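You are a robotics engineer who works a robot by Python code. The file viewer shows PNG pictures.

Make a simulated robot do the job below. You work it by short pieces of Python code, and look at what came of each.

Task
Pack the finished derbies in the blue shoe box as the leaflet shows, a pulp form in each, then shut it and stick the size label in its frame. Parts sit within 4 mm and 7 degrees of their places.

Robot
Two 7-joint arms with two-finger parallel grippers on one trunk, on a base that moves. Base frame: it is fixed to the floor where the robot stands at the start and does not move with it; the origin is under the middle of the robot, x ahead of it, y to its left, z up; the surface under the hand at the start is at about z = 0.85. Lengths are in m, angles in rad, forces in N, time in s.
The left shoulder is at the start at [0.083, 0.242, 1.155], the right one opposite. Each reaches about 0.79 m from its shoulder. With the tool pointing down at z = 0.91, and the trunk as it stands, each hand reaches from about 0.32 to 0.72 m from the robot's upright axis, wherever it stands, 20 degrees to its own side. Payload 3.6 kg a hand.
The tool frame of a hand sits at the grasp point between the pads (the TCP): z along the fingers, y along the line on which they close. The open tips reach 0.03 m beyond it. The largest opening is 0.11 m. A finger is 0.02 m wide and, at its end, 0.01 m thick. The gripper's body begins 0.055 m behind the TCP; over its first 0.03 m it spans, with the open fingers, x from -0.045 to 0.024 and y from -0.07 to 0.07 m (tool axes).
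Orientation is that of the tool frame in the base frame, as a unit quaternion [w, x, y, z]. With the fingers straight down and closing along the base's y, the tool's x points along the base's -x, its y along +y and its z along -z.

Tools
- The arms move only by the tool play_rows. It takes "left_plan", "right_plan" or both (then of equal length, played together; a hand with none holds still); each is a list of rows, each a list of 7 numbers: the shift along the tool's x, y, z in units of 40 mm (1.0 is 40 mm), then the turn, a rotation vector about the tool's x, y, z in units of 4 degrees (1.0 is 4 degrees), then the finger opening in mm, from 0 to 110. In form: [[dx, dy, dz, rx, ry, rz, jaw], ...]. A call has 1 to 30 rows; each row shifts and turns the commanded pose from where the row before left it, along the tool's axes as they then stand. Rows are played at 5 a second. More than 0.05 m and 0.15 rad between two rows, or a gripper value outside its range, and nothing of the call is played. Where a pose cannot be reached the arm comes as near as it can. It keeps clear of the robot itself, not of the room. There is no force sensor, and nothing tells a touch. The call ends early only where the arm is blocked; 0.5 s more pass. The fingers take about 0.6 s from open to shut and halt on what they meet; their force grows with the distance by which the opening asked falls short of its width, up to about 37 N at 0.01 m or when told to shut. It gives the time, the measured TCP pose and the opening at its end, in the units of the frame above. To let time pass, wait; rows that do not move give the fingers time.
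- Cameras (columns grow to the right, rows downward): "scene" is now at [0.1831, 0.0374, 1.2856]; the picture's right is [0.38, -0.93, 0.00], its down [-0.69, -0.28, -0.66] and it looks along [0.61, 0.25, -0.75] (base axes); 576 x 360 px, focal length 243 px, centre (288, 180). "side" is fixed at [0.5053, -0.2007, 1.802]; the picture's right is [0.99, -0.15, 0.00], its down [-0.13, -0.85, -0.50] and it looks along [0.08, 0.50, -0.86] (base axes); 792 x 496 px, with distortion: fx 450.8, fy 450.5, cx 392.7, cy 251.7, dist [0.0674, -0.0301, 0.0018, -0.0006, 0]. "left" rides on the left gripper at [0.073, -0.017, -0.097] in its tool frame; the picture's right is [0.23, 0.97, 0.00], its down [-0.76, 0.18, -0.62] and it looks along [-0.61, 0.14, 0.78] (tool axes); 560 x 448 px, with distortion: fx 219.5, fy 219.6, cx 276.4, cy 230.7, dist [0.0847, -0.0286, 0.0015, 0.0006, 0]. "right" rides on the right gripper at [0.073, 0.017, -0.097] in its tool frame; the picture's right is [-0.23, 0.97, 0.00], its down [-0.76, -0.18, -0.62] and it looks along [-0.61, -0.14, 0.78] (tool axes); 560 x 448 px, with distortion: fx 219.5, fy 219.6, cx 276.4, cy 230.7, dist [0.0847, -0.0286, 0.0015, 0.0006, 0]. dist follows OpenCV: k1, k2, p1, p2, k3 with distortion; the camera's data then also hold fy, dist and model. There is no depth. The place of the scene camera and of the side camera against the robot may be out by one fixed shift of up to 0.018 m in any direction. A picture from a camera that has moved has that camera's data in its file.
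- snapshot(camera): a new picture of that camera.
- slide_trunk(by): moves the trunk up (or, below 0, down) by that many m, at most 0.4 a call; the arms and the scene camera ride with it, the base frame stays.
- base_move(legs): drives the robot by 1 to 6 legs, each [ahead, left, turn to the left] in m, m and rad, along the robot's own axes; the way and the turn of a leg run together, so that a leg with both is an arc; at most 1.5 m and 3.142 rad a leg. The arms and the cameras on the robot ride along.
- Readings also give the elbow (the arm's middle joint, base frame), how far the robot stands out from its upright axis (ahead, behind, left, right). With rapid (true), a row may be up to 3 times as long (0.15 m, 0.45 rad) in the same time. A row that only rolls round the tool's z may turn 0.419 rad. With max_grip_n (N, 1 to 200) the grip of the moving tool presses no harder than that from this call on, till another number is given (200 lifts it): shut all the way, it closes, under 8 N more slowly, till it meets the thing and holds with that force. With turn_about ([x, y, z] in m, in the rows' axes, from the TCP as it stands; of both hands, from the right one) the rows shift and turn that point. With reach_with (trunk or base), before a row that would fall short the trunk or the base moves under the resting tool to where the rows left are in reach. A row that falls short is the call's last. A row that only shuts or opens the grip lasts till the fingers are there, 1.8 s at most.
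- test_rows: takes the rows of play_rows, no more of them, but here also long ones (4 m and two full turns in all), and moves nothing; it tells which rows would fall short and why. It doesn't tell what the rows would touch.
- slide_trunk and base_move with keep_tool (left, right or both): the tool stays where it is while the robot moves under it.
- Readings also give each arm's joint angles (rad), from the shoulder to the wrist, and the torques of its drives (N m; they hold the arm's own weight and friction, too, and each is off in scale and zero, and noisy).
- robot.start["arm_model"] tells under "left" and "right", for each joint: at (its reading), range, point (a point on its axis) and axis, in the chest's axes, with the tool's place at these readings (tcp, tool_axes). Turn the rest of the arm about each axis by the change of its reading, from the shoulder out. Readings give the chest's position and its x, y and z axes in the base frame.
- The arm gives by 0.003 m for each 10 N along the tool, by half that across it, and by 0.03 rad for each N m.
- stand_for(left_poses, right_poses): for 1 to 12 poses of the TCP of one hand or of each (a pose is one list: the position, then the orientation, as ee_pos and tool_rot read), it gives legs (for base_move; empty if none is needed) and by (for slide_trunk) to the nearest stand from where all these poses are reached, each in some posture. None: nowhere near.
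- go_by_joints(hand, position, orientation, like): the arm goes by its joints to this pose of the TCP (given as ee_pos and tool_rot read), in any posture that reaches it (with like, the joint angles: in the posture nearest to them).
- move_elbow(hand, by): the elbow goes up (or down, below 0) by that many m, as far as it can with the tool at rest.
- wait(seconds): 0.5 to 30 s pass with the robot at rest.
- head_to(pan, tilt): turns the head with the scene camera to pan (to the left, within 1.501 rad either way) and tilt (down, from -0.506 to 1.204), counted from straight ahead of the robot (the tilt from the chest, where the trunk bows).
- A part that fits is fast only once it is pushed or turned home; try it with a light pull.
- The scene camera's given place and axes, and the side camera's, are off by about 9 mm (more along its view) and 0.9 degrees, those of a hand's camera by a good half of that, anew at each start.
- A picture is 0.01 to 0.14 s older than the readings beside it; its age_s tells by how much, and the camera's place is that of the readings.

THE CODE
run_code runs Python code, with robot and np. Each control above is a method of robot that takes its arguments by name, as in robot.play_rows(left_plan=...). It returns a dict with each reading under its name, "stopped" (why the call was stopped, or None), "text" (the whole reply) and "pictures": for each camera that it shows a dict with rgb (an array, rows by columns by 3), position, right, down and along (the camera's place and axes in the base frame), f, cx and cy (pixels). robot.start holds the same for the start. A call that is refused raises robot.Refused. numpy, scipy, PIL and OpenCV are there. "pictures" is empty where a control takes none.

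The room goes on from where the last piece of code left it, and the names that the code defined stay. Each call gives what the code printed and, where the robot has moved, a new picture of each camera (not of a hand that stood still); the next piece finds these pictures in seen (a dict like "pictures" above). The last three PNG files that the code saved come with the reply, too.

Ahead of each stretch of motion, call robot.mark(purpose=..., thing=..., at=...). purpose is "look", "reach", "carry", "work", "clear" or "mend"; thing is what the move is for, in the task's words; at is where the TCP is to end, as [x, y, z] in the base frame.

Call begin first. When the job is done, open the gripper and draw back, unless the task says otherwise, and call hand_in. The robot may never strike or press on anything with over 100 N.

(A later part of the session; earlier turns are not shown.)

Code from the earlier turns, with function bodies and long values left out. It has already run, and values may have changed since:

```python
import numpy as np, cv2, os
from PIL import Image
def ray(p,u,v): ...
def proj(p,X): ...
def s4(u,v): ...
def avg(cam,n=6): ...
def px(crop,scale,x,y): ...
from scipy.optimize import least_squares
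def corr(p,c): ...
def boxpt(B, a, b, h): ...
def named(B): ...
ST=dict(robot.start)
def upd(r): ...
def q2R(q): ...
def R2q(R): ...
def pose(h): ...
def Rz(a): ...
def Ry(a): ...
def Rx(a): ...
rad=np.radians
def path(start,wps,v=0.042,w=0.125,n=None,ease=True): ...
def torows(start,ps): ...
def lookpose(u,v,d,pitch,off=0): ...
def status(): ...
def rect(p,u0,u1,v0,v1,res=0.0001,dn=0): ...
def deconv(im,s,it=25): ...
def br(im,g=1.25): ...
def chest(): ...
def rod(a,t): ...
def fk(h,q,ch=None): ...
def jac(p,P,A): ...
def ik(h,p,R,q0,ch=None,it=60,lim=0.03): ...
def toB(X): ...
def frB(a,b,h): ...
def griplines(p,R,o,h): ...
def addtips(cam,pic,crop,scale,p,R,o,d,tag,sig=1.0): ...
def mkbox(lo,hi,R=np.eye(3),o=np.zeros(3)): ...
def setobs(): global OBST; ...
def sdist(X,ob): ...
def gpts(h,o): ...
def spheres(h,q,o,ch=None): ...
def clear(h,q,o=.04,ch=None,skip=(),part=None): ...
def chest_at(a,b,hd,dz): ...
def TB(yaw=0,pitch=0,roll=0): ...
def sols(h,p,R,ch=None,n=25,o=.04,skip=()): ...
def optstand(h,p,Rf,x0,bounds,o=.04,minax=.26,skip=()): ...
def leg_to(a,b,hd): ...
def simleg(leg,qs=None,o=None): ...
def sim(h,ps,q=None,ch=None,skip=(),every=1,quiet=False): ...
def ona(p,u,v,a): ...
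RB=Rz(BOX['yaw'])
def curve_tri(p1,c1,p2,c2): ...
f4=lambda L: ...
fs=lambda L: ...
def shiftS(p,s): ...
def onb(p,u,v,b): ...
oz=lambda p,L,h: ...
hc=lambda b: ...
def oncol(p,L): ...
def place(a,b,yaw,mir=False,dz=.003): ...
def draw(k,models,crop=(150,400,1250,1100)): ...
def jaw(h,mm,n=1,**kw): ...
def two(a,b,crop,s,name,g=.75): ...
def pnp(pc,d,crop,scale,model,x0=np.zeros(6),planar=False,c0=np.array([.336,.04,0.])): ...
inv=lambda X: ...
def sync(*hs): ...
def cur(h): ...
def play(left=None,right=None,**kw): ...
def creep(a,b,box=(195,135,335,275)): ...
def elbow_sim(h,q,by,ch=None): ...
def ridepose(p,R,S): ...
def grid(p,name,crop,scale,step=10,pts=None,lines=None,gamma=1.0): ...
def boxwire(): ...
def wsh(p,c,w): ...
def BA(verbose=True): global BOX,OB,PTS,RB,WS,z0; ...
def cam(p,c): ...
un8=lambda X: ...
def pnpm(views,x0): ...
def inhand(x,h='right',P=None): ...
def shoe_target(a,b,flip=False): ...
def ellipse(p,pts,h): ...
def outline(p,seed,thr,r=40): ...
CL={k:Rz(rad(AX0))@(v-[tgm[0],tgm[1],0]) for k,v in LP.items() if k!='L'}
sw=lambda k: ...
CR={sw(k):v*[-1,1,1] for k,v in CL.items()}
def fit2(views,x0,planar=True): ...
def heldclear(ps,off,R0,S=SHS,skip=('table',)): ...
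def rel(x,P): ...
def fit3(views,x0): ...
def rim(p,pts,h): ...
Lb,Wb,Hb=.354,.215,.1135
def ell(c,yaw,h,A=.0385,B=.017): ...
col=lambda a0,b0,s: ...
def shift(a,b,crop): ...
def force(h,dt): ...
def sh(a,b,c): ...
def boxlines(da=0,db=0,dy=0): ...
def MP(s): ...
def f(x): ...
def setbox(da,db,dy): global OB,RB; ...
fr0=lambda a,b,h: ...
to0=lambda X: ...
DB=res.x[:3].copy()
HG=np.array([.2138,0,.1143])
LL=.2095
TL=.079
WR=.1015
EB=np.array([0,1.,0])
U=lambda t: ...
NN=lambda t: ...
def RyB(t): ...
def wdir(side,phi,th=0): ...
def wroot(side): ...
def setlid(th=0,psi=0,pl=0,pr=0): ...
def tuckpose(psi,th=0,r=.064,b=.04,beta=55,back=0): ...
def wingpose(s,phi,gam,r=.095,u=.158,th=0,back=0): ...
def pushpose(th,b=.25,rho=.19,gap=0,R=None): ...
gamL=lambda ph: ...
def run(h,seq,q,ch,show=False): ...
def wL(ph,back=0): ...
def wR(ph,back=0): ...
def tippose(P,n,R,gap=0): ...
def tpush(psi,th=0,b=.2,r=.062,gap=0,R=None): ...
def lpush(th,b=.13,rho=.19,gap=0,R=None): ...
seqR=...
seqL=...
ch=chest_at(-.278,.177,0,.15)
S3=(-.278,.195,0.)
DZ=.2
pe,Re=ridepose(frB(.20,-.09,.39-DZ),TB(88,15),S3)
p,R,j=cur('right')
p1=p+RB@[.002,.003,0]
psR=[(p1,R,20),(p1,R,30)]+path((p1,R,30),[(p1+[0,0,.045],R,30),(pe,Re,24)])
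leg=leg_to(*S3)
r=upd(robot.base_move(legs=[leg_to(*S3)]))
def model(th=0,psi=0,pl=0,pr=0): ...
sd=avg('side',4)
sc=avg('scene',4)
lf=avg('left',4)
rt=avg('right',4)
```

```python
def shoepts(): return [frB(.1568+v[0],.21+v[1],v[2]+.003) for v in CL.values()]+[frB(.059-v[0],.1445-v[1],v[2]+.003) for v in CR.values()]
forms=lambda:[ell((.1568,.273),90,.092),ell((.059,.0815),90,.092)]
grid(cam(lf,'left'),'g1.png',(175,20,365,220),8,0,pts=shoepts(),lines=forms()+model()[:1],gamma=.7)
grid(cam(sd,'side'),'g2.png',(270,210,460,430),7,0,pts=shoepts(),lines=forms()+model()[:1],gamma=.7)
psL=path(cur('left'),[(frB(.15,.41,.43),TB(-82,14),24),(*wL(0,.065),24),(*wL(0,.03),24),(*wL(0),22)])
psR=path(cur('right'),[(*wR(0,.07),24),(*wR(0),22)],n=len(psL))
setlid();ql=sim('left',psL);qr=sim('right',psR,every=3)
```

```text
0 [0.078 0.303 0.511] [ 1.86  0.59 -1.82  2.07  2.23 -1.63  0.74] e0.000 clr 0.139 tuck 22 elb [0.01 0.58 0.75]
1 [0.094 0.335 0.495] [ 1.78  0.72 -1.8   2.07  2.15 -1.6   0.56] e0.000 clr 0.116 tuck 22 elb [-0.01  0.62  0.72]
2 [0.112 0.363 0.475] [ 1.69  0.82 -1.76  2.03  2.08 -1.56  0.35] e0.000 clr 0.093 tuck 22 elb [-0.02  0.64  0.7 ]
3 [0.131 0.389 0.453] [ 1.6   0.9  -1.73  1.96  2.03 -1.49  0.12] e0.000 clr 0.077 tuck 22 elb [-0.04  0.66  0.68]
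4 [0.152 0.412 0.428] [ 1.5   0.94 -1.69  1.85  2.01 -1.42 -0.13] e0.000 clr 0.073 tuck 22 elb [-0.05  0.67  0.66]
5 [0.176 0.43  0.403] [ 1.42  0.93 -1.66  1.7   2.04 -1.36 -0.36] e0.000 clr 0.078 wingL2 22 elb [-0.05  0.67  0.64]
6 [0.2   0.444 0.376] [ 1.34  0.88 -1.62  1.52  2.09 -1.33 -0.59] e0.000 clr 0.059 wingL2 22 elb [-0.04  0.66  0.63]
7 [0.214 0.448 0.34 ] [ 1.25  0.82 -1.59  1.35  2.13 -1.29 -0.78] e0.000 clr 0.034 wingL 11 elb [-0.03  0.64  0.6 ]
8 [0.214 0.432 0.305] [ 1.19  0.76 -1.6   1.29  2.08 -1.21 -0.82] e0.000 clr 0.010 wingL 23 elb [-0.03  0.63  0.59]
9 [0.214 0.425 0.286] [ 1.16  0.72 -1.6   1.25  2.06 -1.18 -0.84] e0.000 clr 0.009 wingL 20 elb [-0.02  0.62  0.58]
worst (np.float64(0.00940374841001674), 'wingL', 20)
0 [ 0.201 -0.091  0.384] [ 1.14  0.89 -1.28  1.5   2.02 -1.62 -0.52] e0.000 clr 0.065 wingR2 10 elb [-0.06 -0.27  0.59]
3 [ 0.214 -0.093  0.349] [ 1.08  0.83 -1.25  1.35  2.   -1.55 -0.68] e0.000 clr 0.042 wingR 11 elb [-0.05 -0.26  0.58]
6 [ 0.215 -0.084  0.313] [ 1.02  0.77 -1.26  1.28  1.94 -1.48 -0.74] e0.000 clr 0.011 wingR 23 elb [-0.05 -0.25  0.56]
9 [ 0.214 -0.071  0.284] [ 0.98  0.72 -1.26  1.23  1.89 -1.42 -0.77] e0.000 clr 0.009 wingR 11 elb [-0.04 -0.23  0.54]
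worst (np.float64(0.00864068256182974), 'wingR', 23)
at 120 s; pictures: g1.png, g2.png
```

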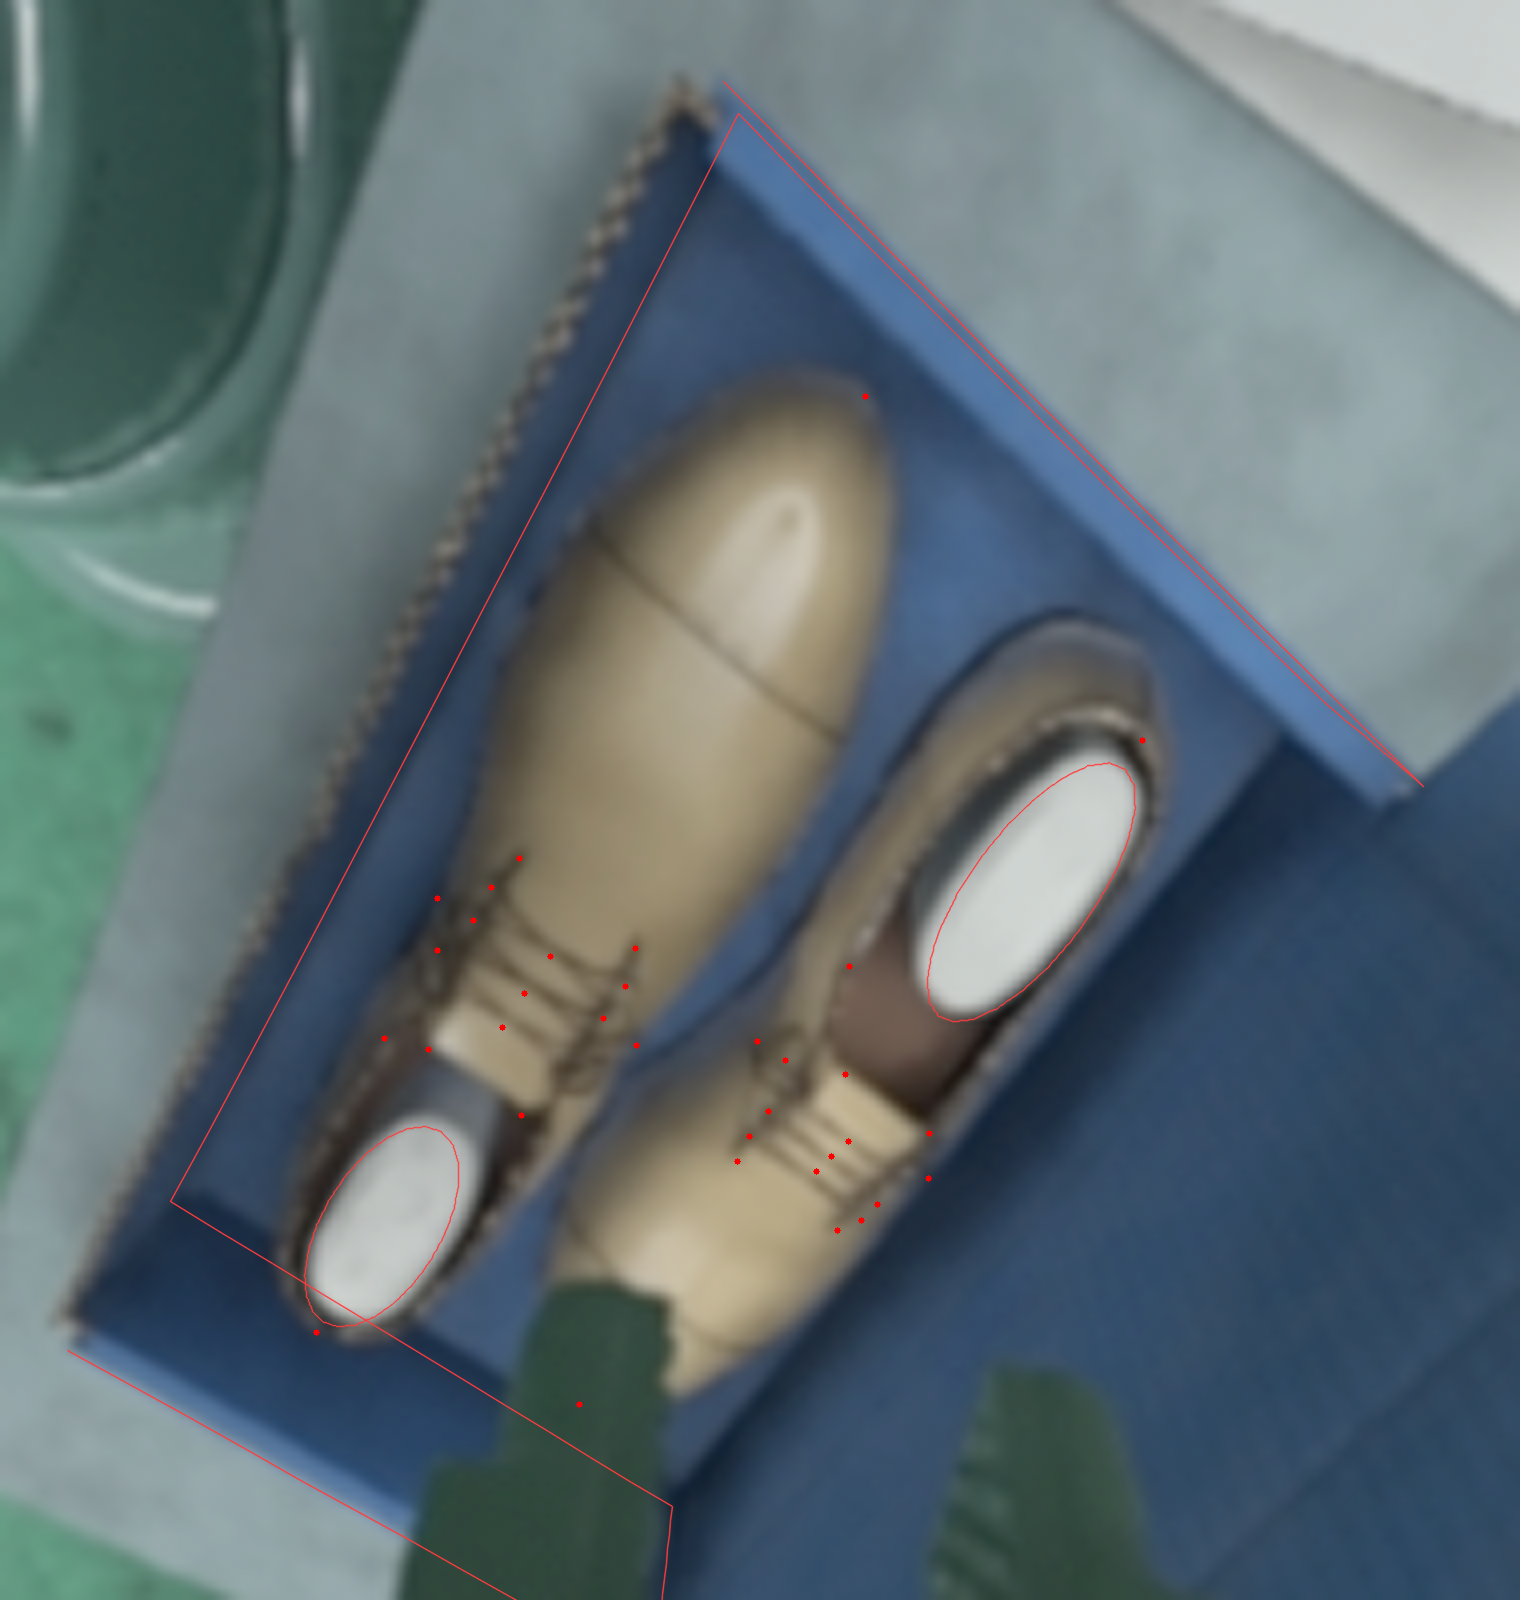

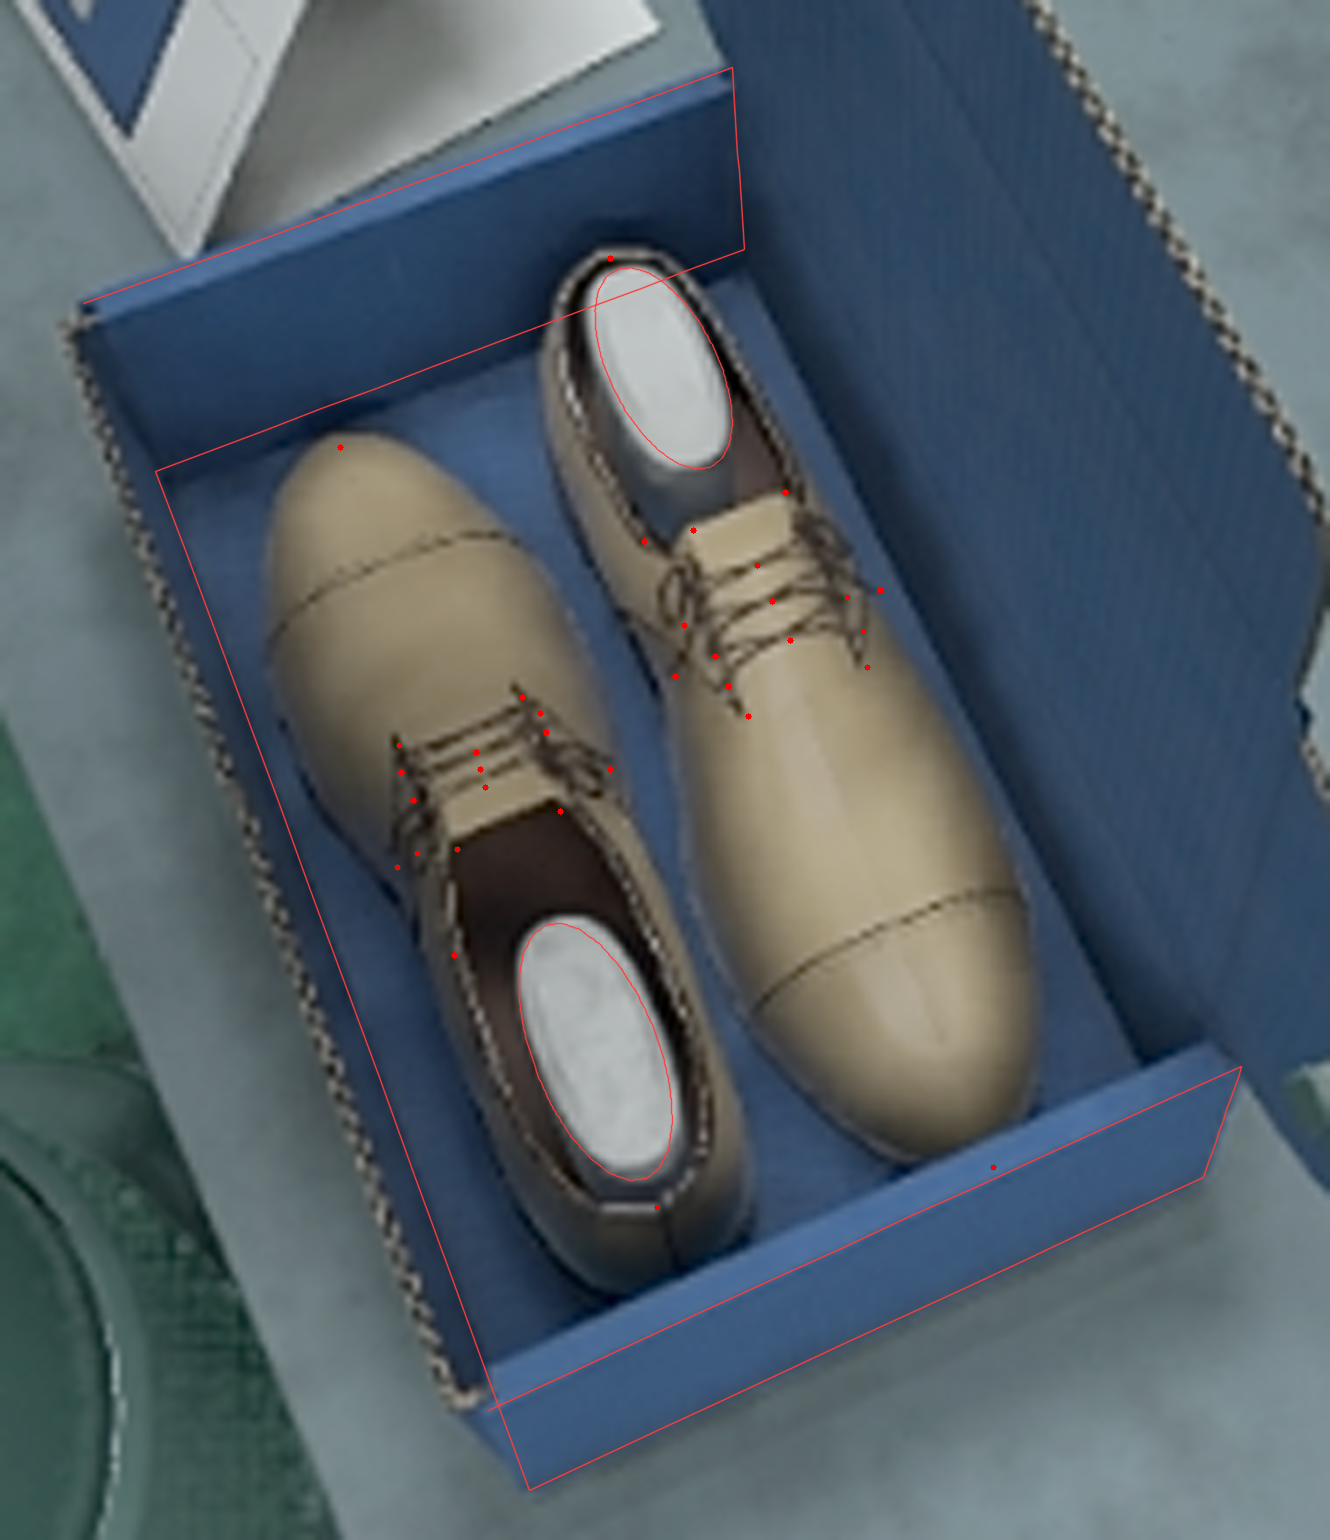

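```python
ch=chest()
print(run('right',seqR[2:],qr,ch)[1:],run('left',seqL[2:],ql,ch)[1:])
robot.mark(purpose='reach',thing='lid wings',at=psL[-1][0].tolist())
r=play(left=psL,right=psR);status()
def look(th=0,psi=0,pl=0,pr=0,cs=(130,60,450,320),hand=((150,40,400,300),(150,40,400,300))):
    global sd,sc,lf,rt
    sd=avg('side',4);sc=avg('scene',4);lf=avg('left',3);rt=avg('right',3);M=model(th,psi,pl,pr)
    grid(cam(sc,'scene'),'g1.png',cs,5,0,lines=M,gamma=.7)
    grid(cam(sd,'side'),'g2.png',(250,100,520,440),4,0,lines=M,gamma=.7)
    grid(cam(lf,'left'),'a.png',hand[0],3,0,lines=M[2:],gamma=.7);grid(cam(rt,'right'),'b.png',hand[1],3,0,lines=M[2:],gamma=.7)
    A,B=np.array(Image.open('a.png')),np.array(Image.open('b.png'));H=max(len(A),len(B))
    pad=lambda X:np.pad(X,((0,H-len(X)),(0,0),(0,0)))
    import os;os.remove('a.png');os.remove('b.png')
    Image.fromarray(np.hstack([pad(A),pad(B)])).save('g3.png')
look()
```

```text
(np.float64(0.0001), np.float64(0.41), (0.009, 'wF')) (np.float64(0.0001), np.float64(0.3), (0.027, 'leaf'))
left err mm [ 0.2  1.5 -0.6] deg [ 0.03  0.15 -0.11] open 0.0222
right err mm [-0.2  2.3 -0.3] deg [ 0.16 -0.13  0.06] open 0.0217
left [0.5413 0.4502 1.1366] open 0.0222 q [ 1.16  0.72 -1.6   1.26  2.06 -1.19 -0.84] elbow [0.26, 0.5753, 1.4276]
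right [ 0.6685 -0.0283  1.1349] open 0.0217 q [ 0.97  0.72 -1.25  1.24  1.88 -1.42 -0.77] elbow [0.462, -0.2554, 1.395]
t 123.1 base [0.1225, 0.0978, 0.257] trunk [-0.642, 0.121] chest [0.127, 0.0993, 1.5275] [0.9675, 0.2528, -0.004]
at 123 s; pictures: scene, right, left, side, g1.png, g2.png, g3.png
```

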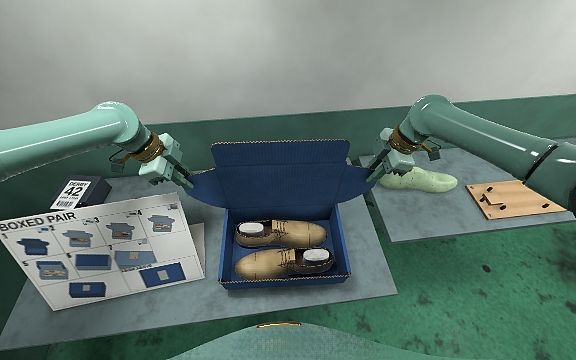

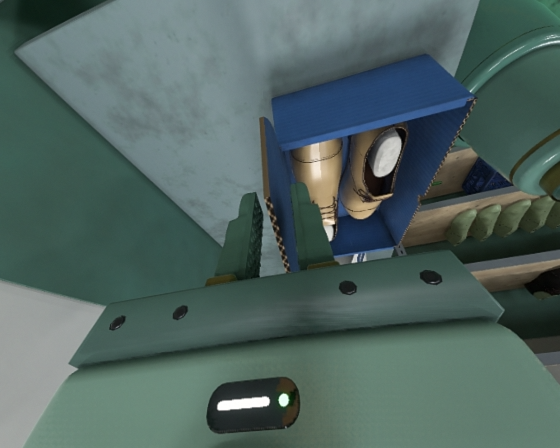

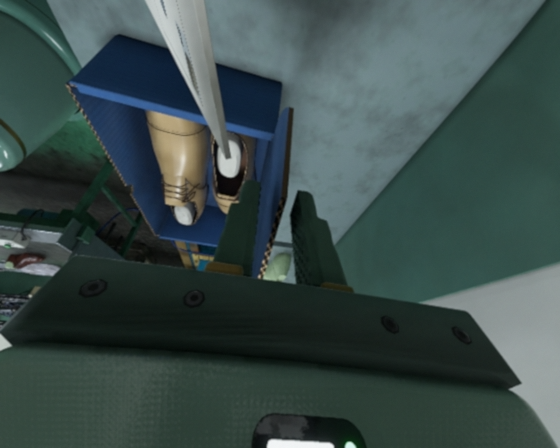

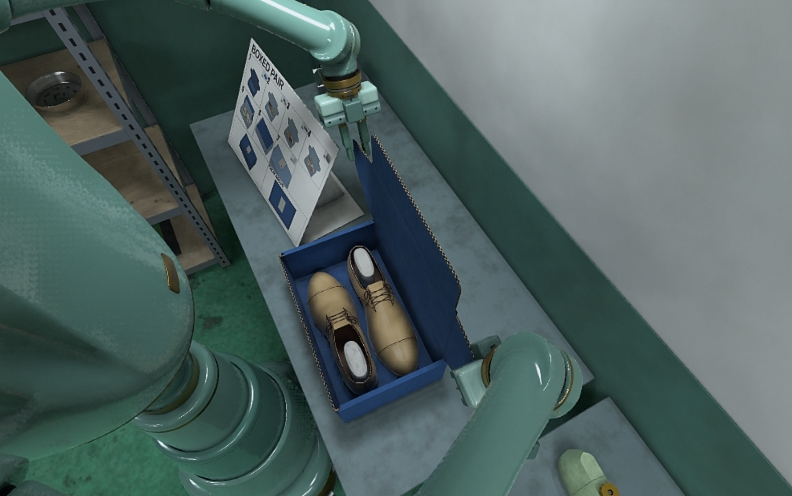

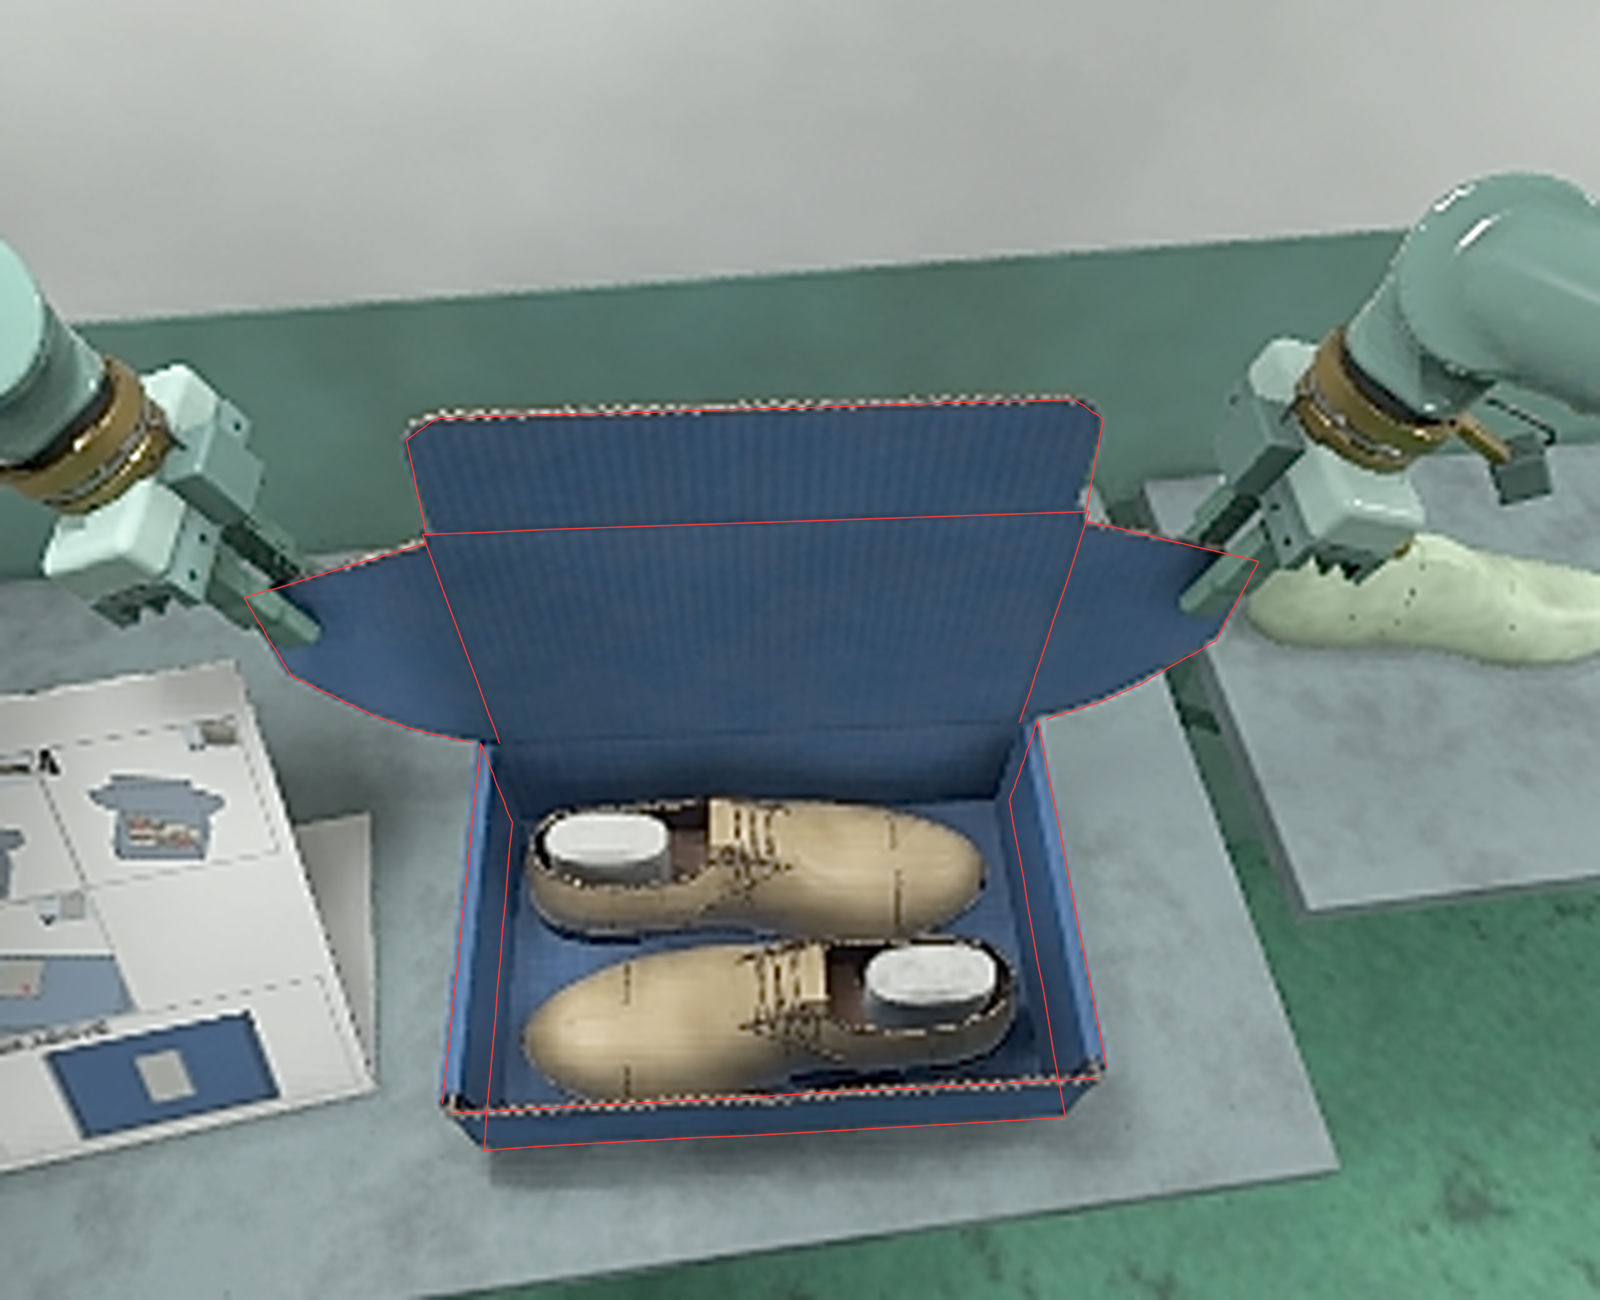

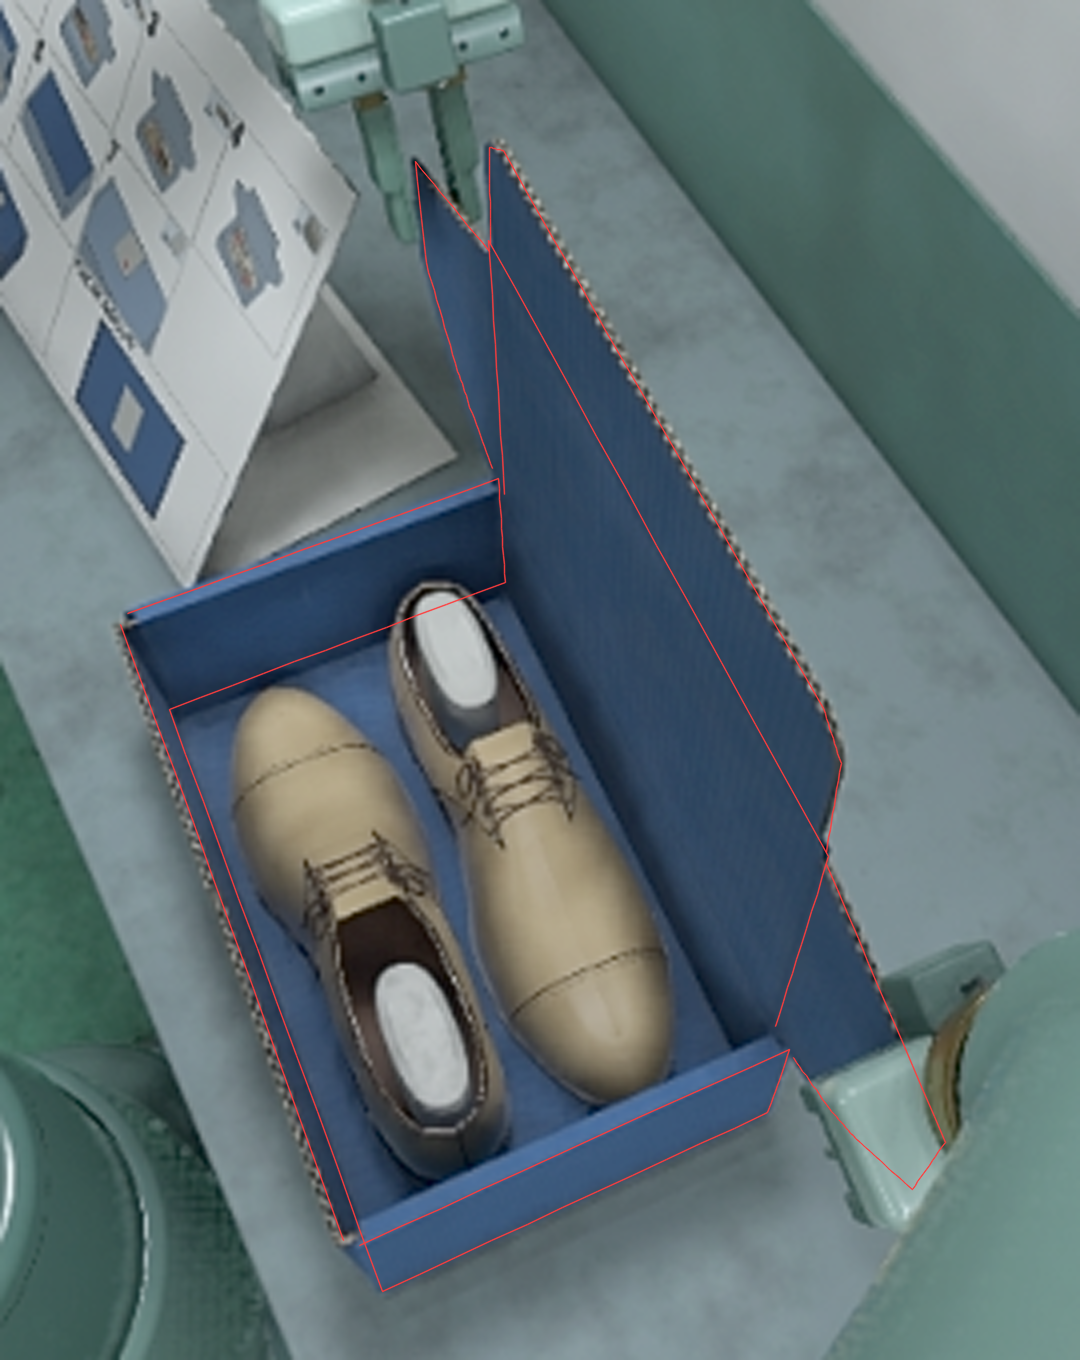

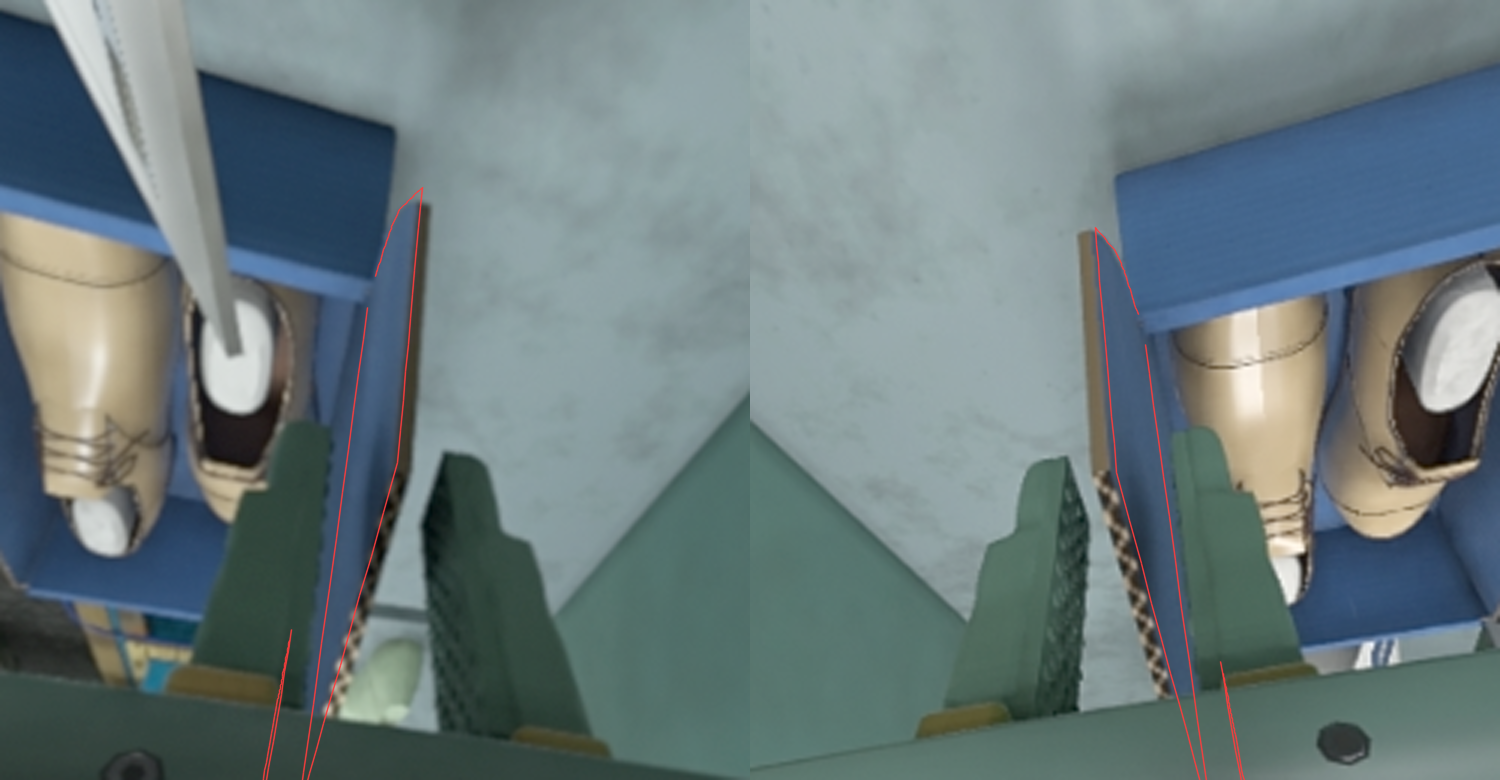

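```python
phs=[0,0,3,9,15,22,29,36,43,48]
js=[10,5.5]+[5.5]*8
psL=[(*wL(a),j) for a,j in zip(phs,js)];psR=[(*wR(a),j) for a,j in zip(phs,js)]
robot.mark(purpose='work',thing='lid wings',at=wL(108)[0].tolist())
r=play(left=psL,right=psR);look(0,0,48,48)
```

```text
left err mm [1.  2.1 1.1] deg [-0.05 -0.21  0.23] open 0.0062
right err mm [-0.4  0.3 -2.6] deg [-0.25  0.08  0.  ] open 0.0066
at 127 s; pictures: scene, right, left, side, g1.png, g2.png, g3.png
```

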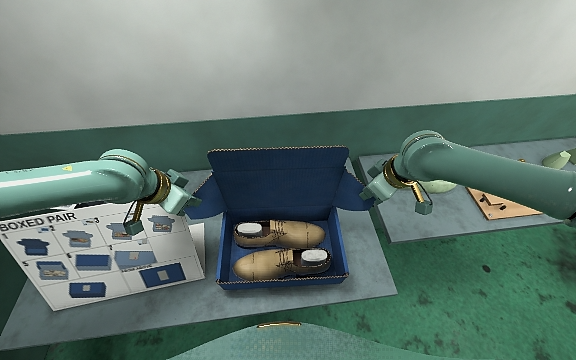

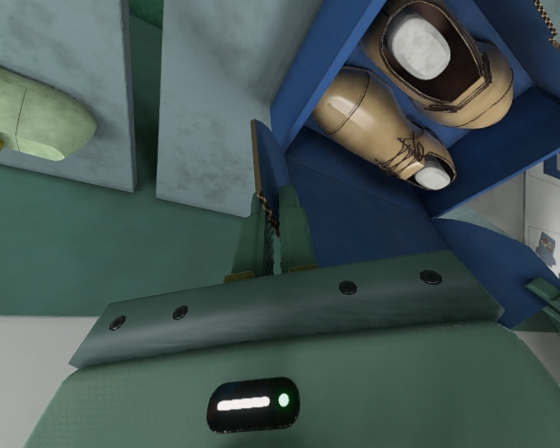

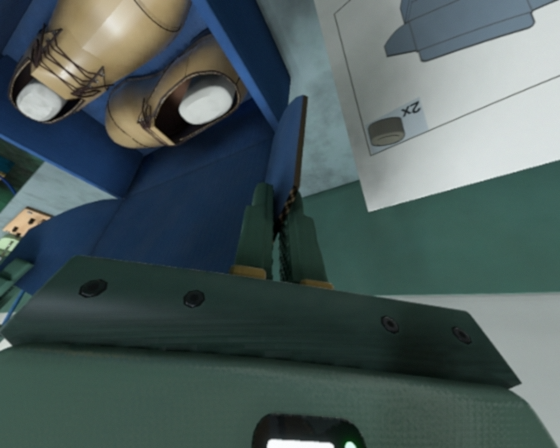

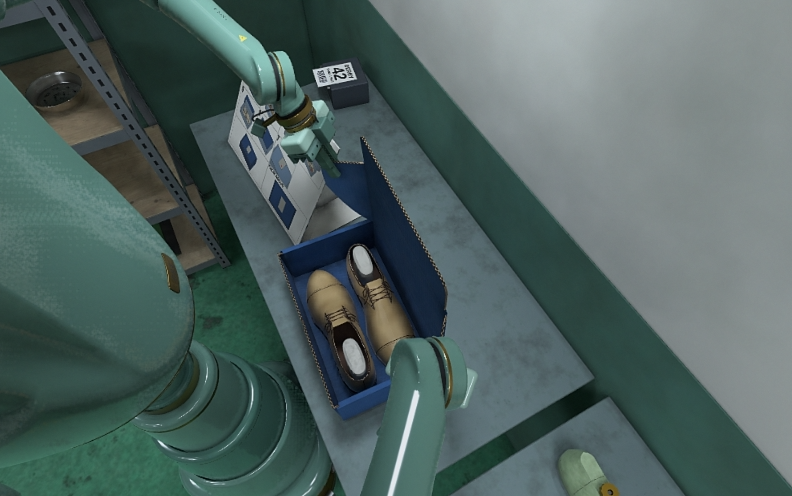

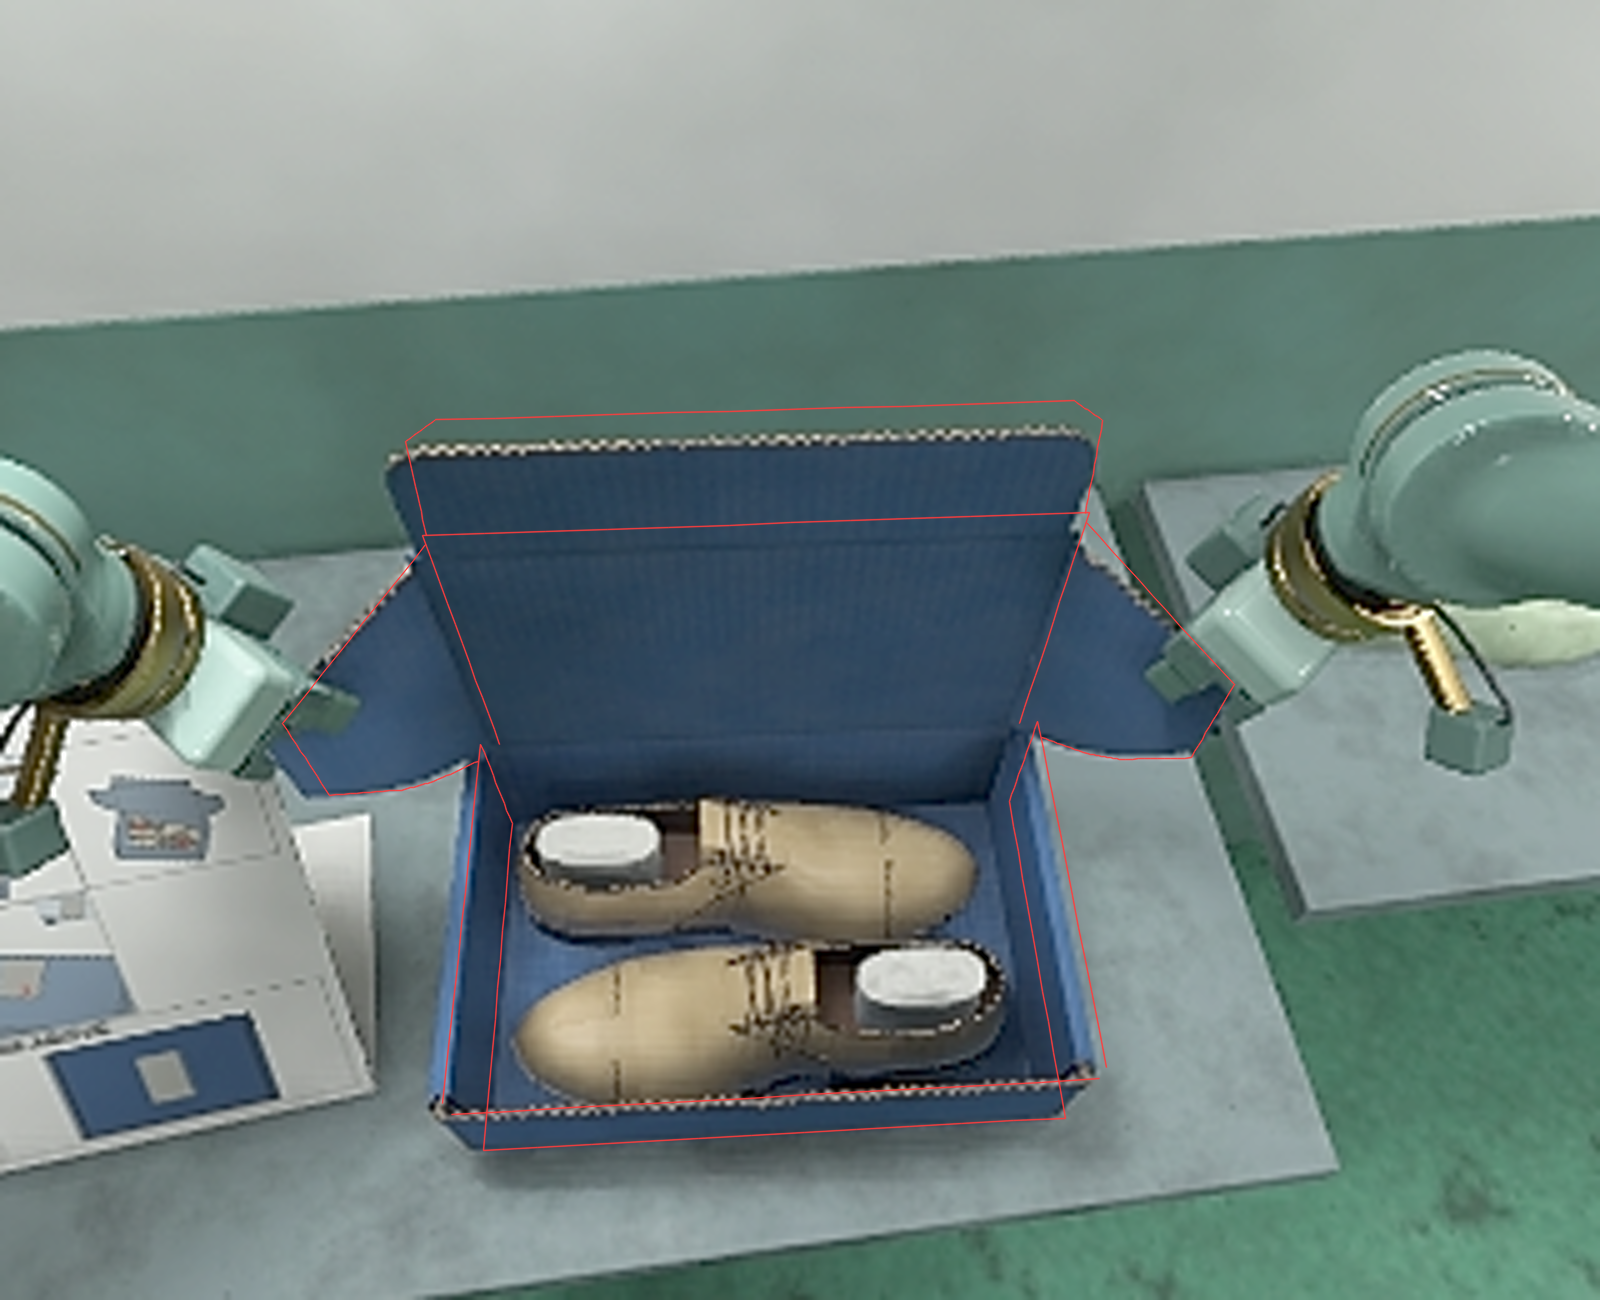

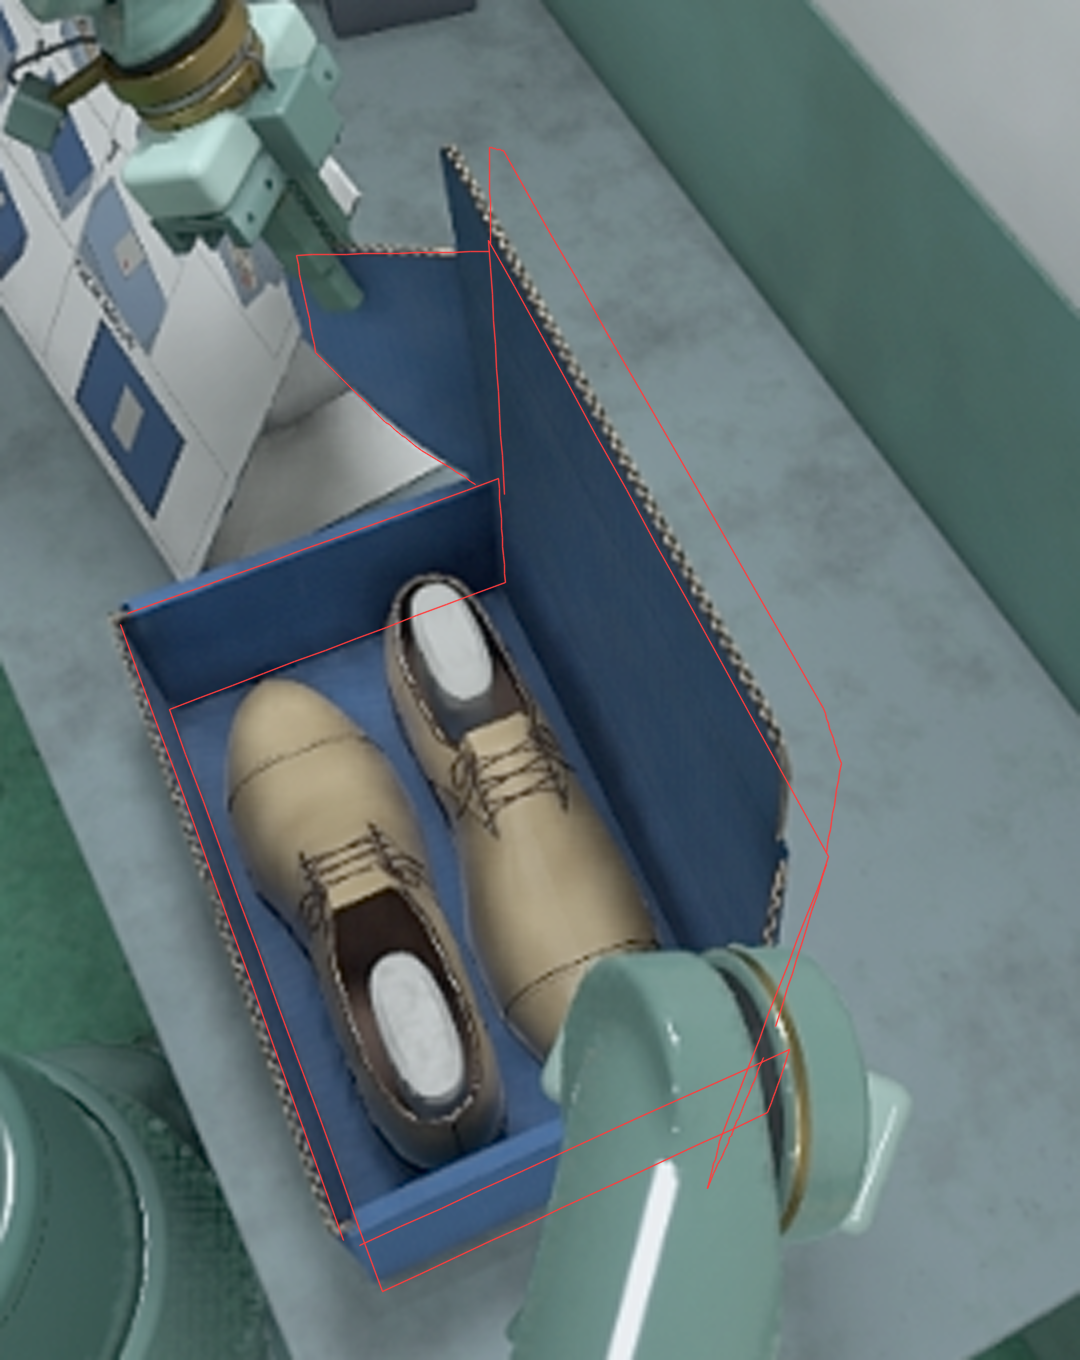

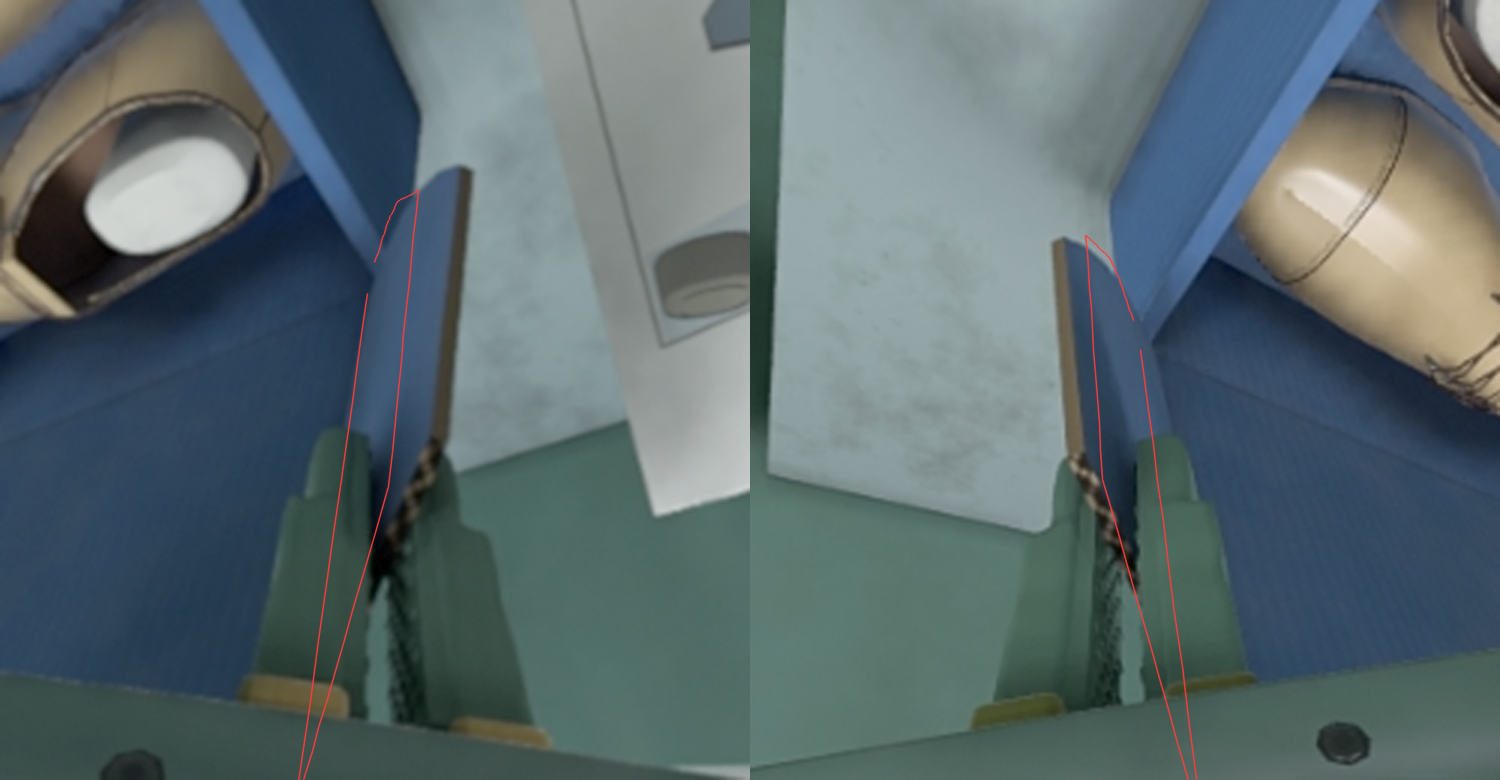

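```python
def MPT(th,psi,pl,pr):
    u=U(th);C=HG+LL*u;e=U(th+psi)
    M=dict(FLb=(0,Lb,0),FRb=(0,0,0),BLb=(Wb,Lb,0),BRb=(Wb,0,0),BRt=(Wb,0,Hb),BLt=(Wb,Lb,Hb),FLt=(0,Lb,Hb),FRt=(0,0,Hb),LiF=(.0042,Lb-.0105,Hb),RiF=(.0042,.0105,Hb),LiB=(.2108,Lb-.0105,Hb),RiB=(.2108,.0105,Hb),
       fwL=(-.0055,Lb-.005,Hb),fwR=(-.0055,.005,Hb),cL=C+.342*EB,cR=C+.012*EB,hL=HG+.342*EB,hR=HG+.012*EB,tL=C+.318*EB+TL*e,tR=C+.036*EB+TL*e)
    for s,k,ph in(('left','wL',pl),('right','wR',pr)):
        w=wdir(s,ph,th)
        for n,(a,b) in dict(r=(0,.202),t=(WR,.163),b=(WR,.089)).items(): M[k+n]=wroot(s)+a*w+b*u
    return M
def fitbox(obs,x0,free=(1,1,1,1,1,1,1)):
    """x=(da,db mm,dyaw,th,psi,pl,pr deg) against the present frame; obs=[(cam,crop,scale,[(name or (n1,n2),x,y)])]"""
    x0=np.array(x0,float);fr=np.array(free,bool)
    def f(z):
        x=x0.copy();x[fr]=z;M=MPT(*x[3:]);c=np.array([.1075,.177,0]);Q=Rz(rad(x[2]));out=[]
        W=lambda v:frB(*(Q@(np.array(v)-c)+c+[x[0]/1e3,x[1]/1e3,0]))
        for pc,cr_,s,L in obs:
            for n,u,v in L:
                t=np.array(px(cr_,s,u,v))
                if isinstance(n,str): out+=list(proj(pc,np.array([W(M[n])]))[0]-t)
                else:
                    o,d=ray(pc,*t);A,B=W(M[n[0]]),W(M[n[1]]);nn=np.cross(A-o,B-o);out.append(nn@d/np.linalg.norm(nn)*pc['f'])
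        return np.r_[out,(z-x0[fr])*.01]
    res=least_squares(f,x0[fr],loss='soft_l1');x=x0.copy();x[fr]=res.x
    print('da,db,dyaw,th,psi,pl,pr',x.round(1),'res',res.fun[:-fr.sum()].round(1));return x
def movebox(x):
    global DB
    d=Rz(DB[2])@np.array([x[0],x[1],0])/1e3;DB=DB+[d[0],d[1],rad(x[2])];setbox(*DB);print('box from start',DB[:2].round(4),np.degrees(DB[2]).round(2))
KS,KD,KH=(130,60,450,320),(250,100,520,440),(150,40,400,300)
x=fitbox([(cam(lf,'left'),KH,3,[('wLb',465,168),('wLt',438,445),('BLb',421,120),(('BLb','FLb'),375,0),(('LiB','LiF'),290,170)]),
 (cam(rt,'right'),KH,3,[('wRb',308,240),('wRt',328,457),('BRb',360,203),(('BRb','FRb'),455,5),(('RiB','RiF'),520,160)]),
 (cam(sd,'side'),KD,4,[(('tL','tR'),600,405),(('tL','tR'),750,685),('wRr',785,852),('FRb',378,1283),(('fwL','fwR'),230,935)]),
 (cam(sc,'scene'),KS,5,[('FLb',478,1150),('FRb',1058,1117),(('cL','cR'),750,546),(('tL','tR'),700,443)])],[0,5,0,3,0,40,40])
for h in('left','right'): print(h,np.round(ST[h+'_joint torques'],2))
```

```text
da,db,dyaw,th,psi,pl,pr [ 0.4  4.4 -0.1  3.   2.1 43.6 40.8] res [-0.2  0.6  0.1 -0.7  0.2 -3.1  0.6 -3.3  0.4 -0.5 -0.5  0.  -0.6 -0.4 -0.5 -0.7 -0.7  0.5  2.7  3.3  0.2 -0.2  0.9 -0.4 -0.1 -0.1  0.2  1.   0.2]
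left [12.47  2.13  5.43  4.01  0.33  0.54 -0.03]
right [12.14  2.64  9.16  2.63  0.09  0.65  0.02]
at 127 s; pictures: none, as the robot has not moved
```

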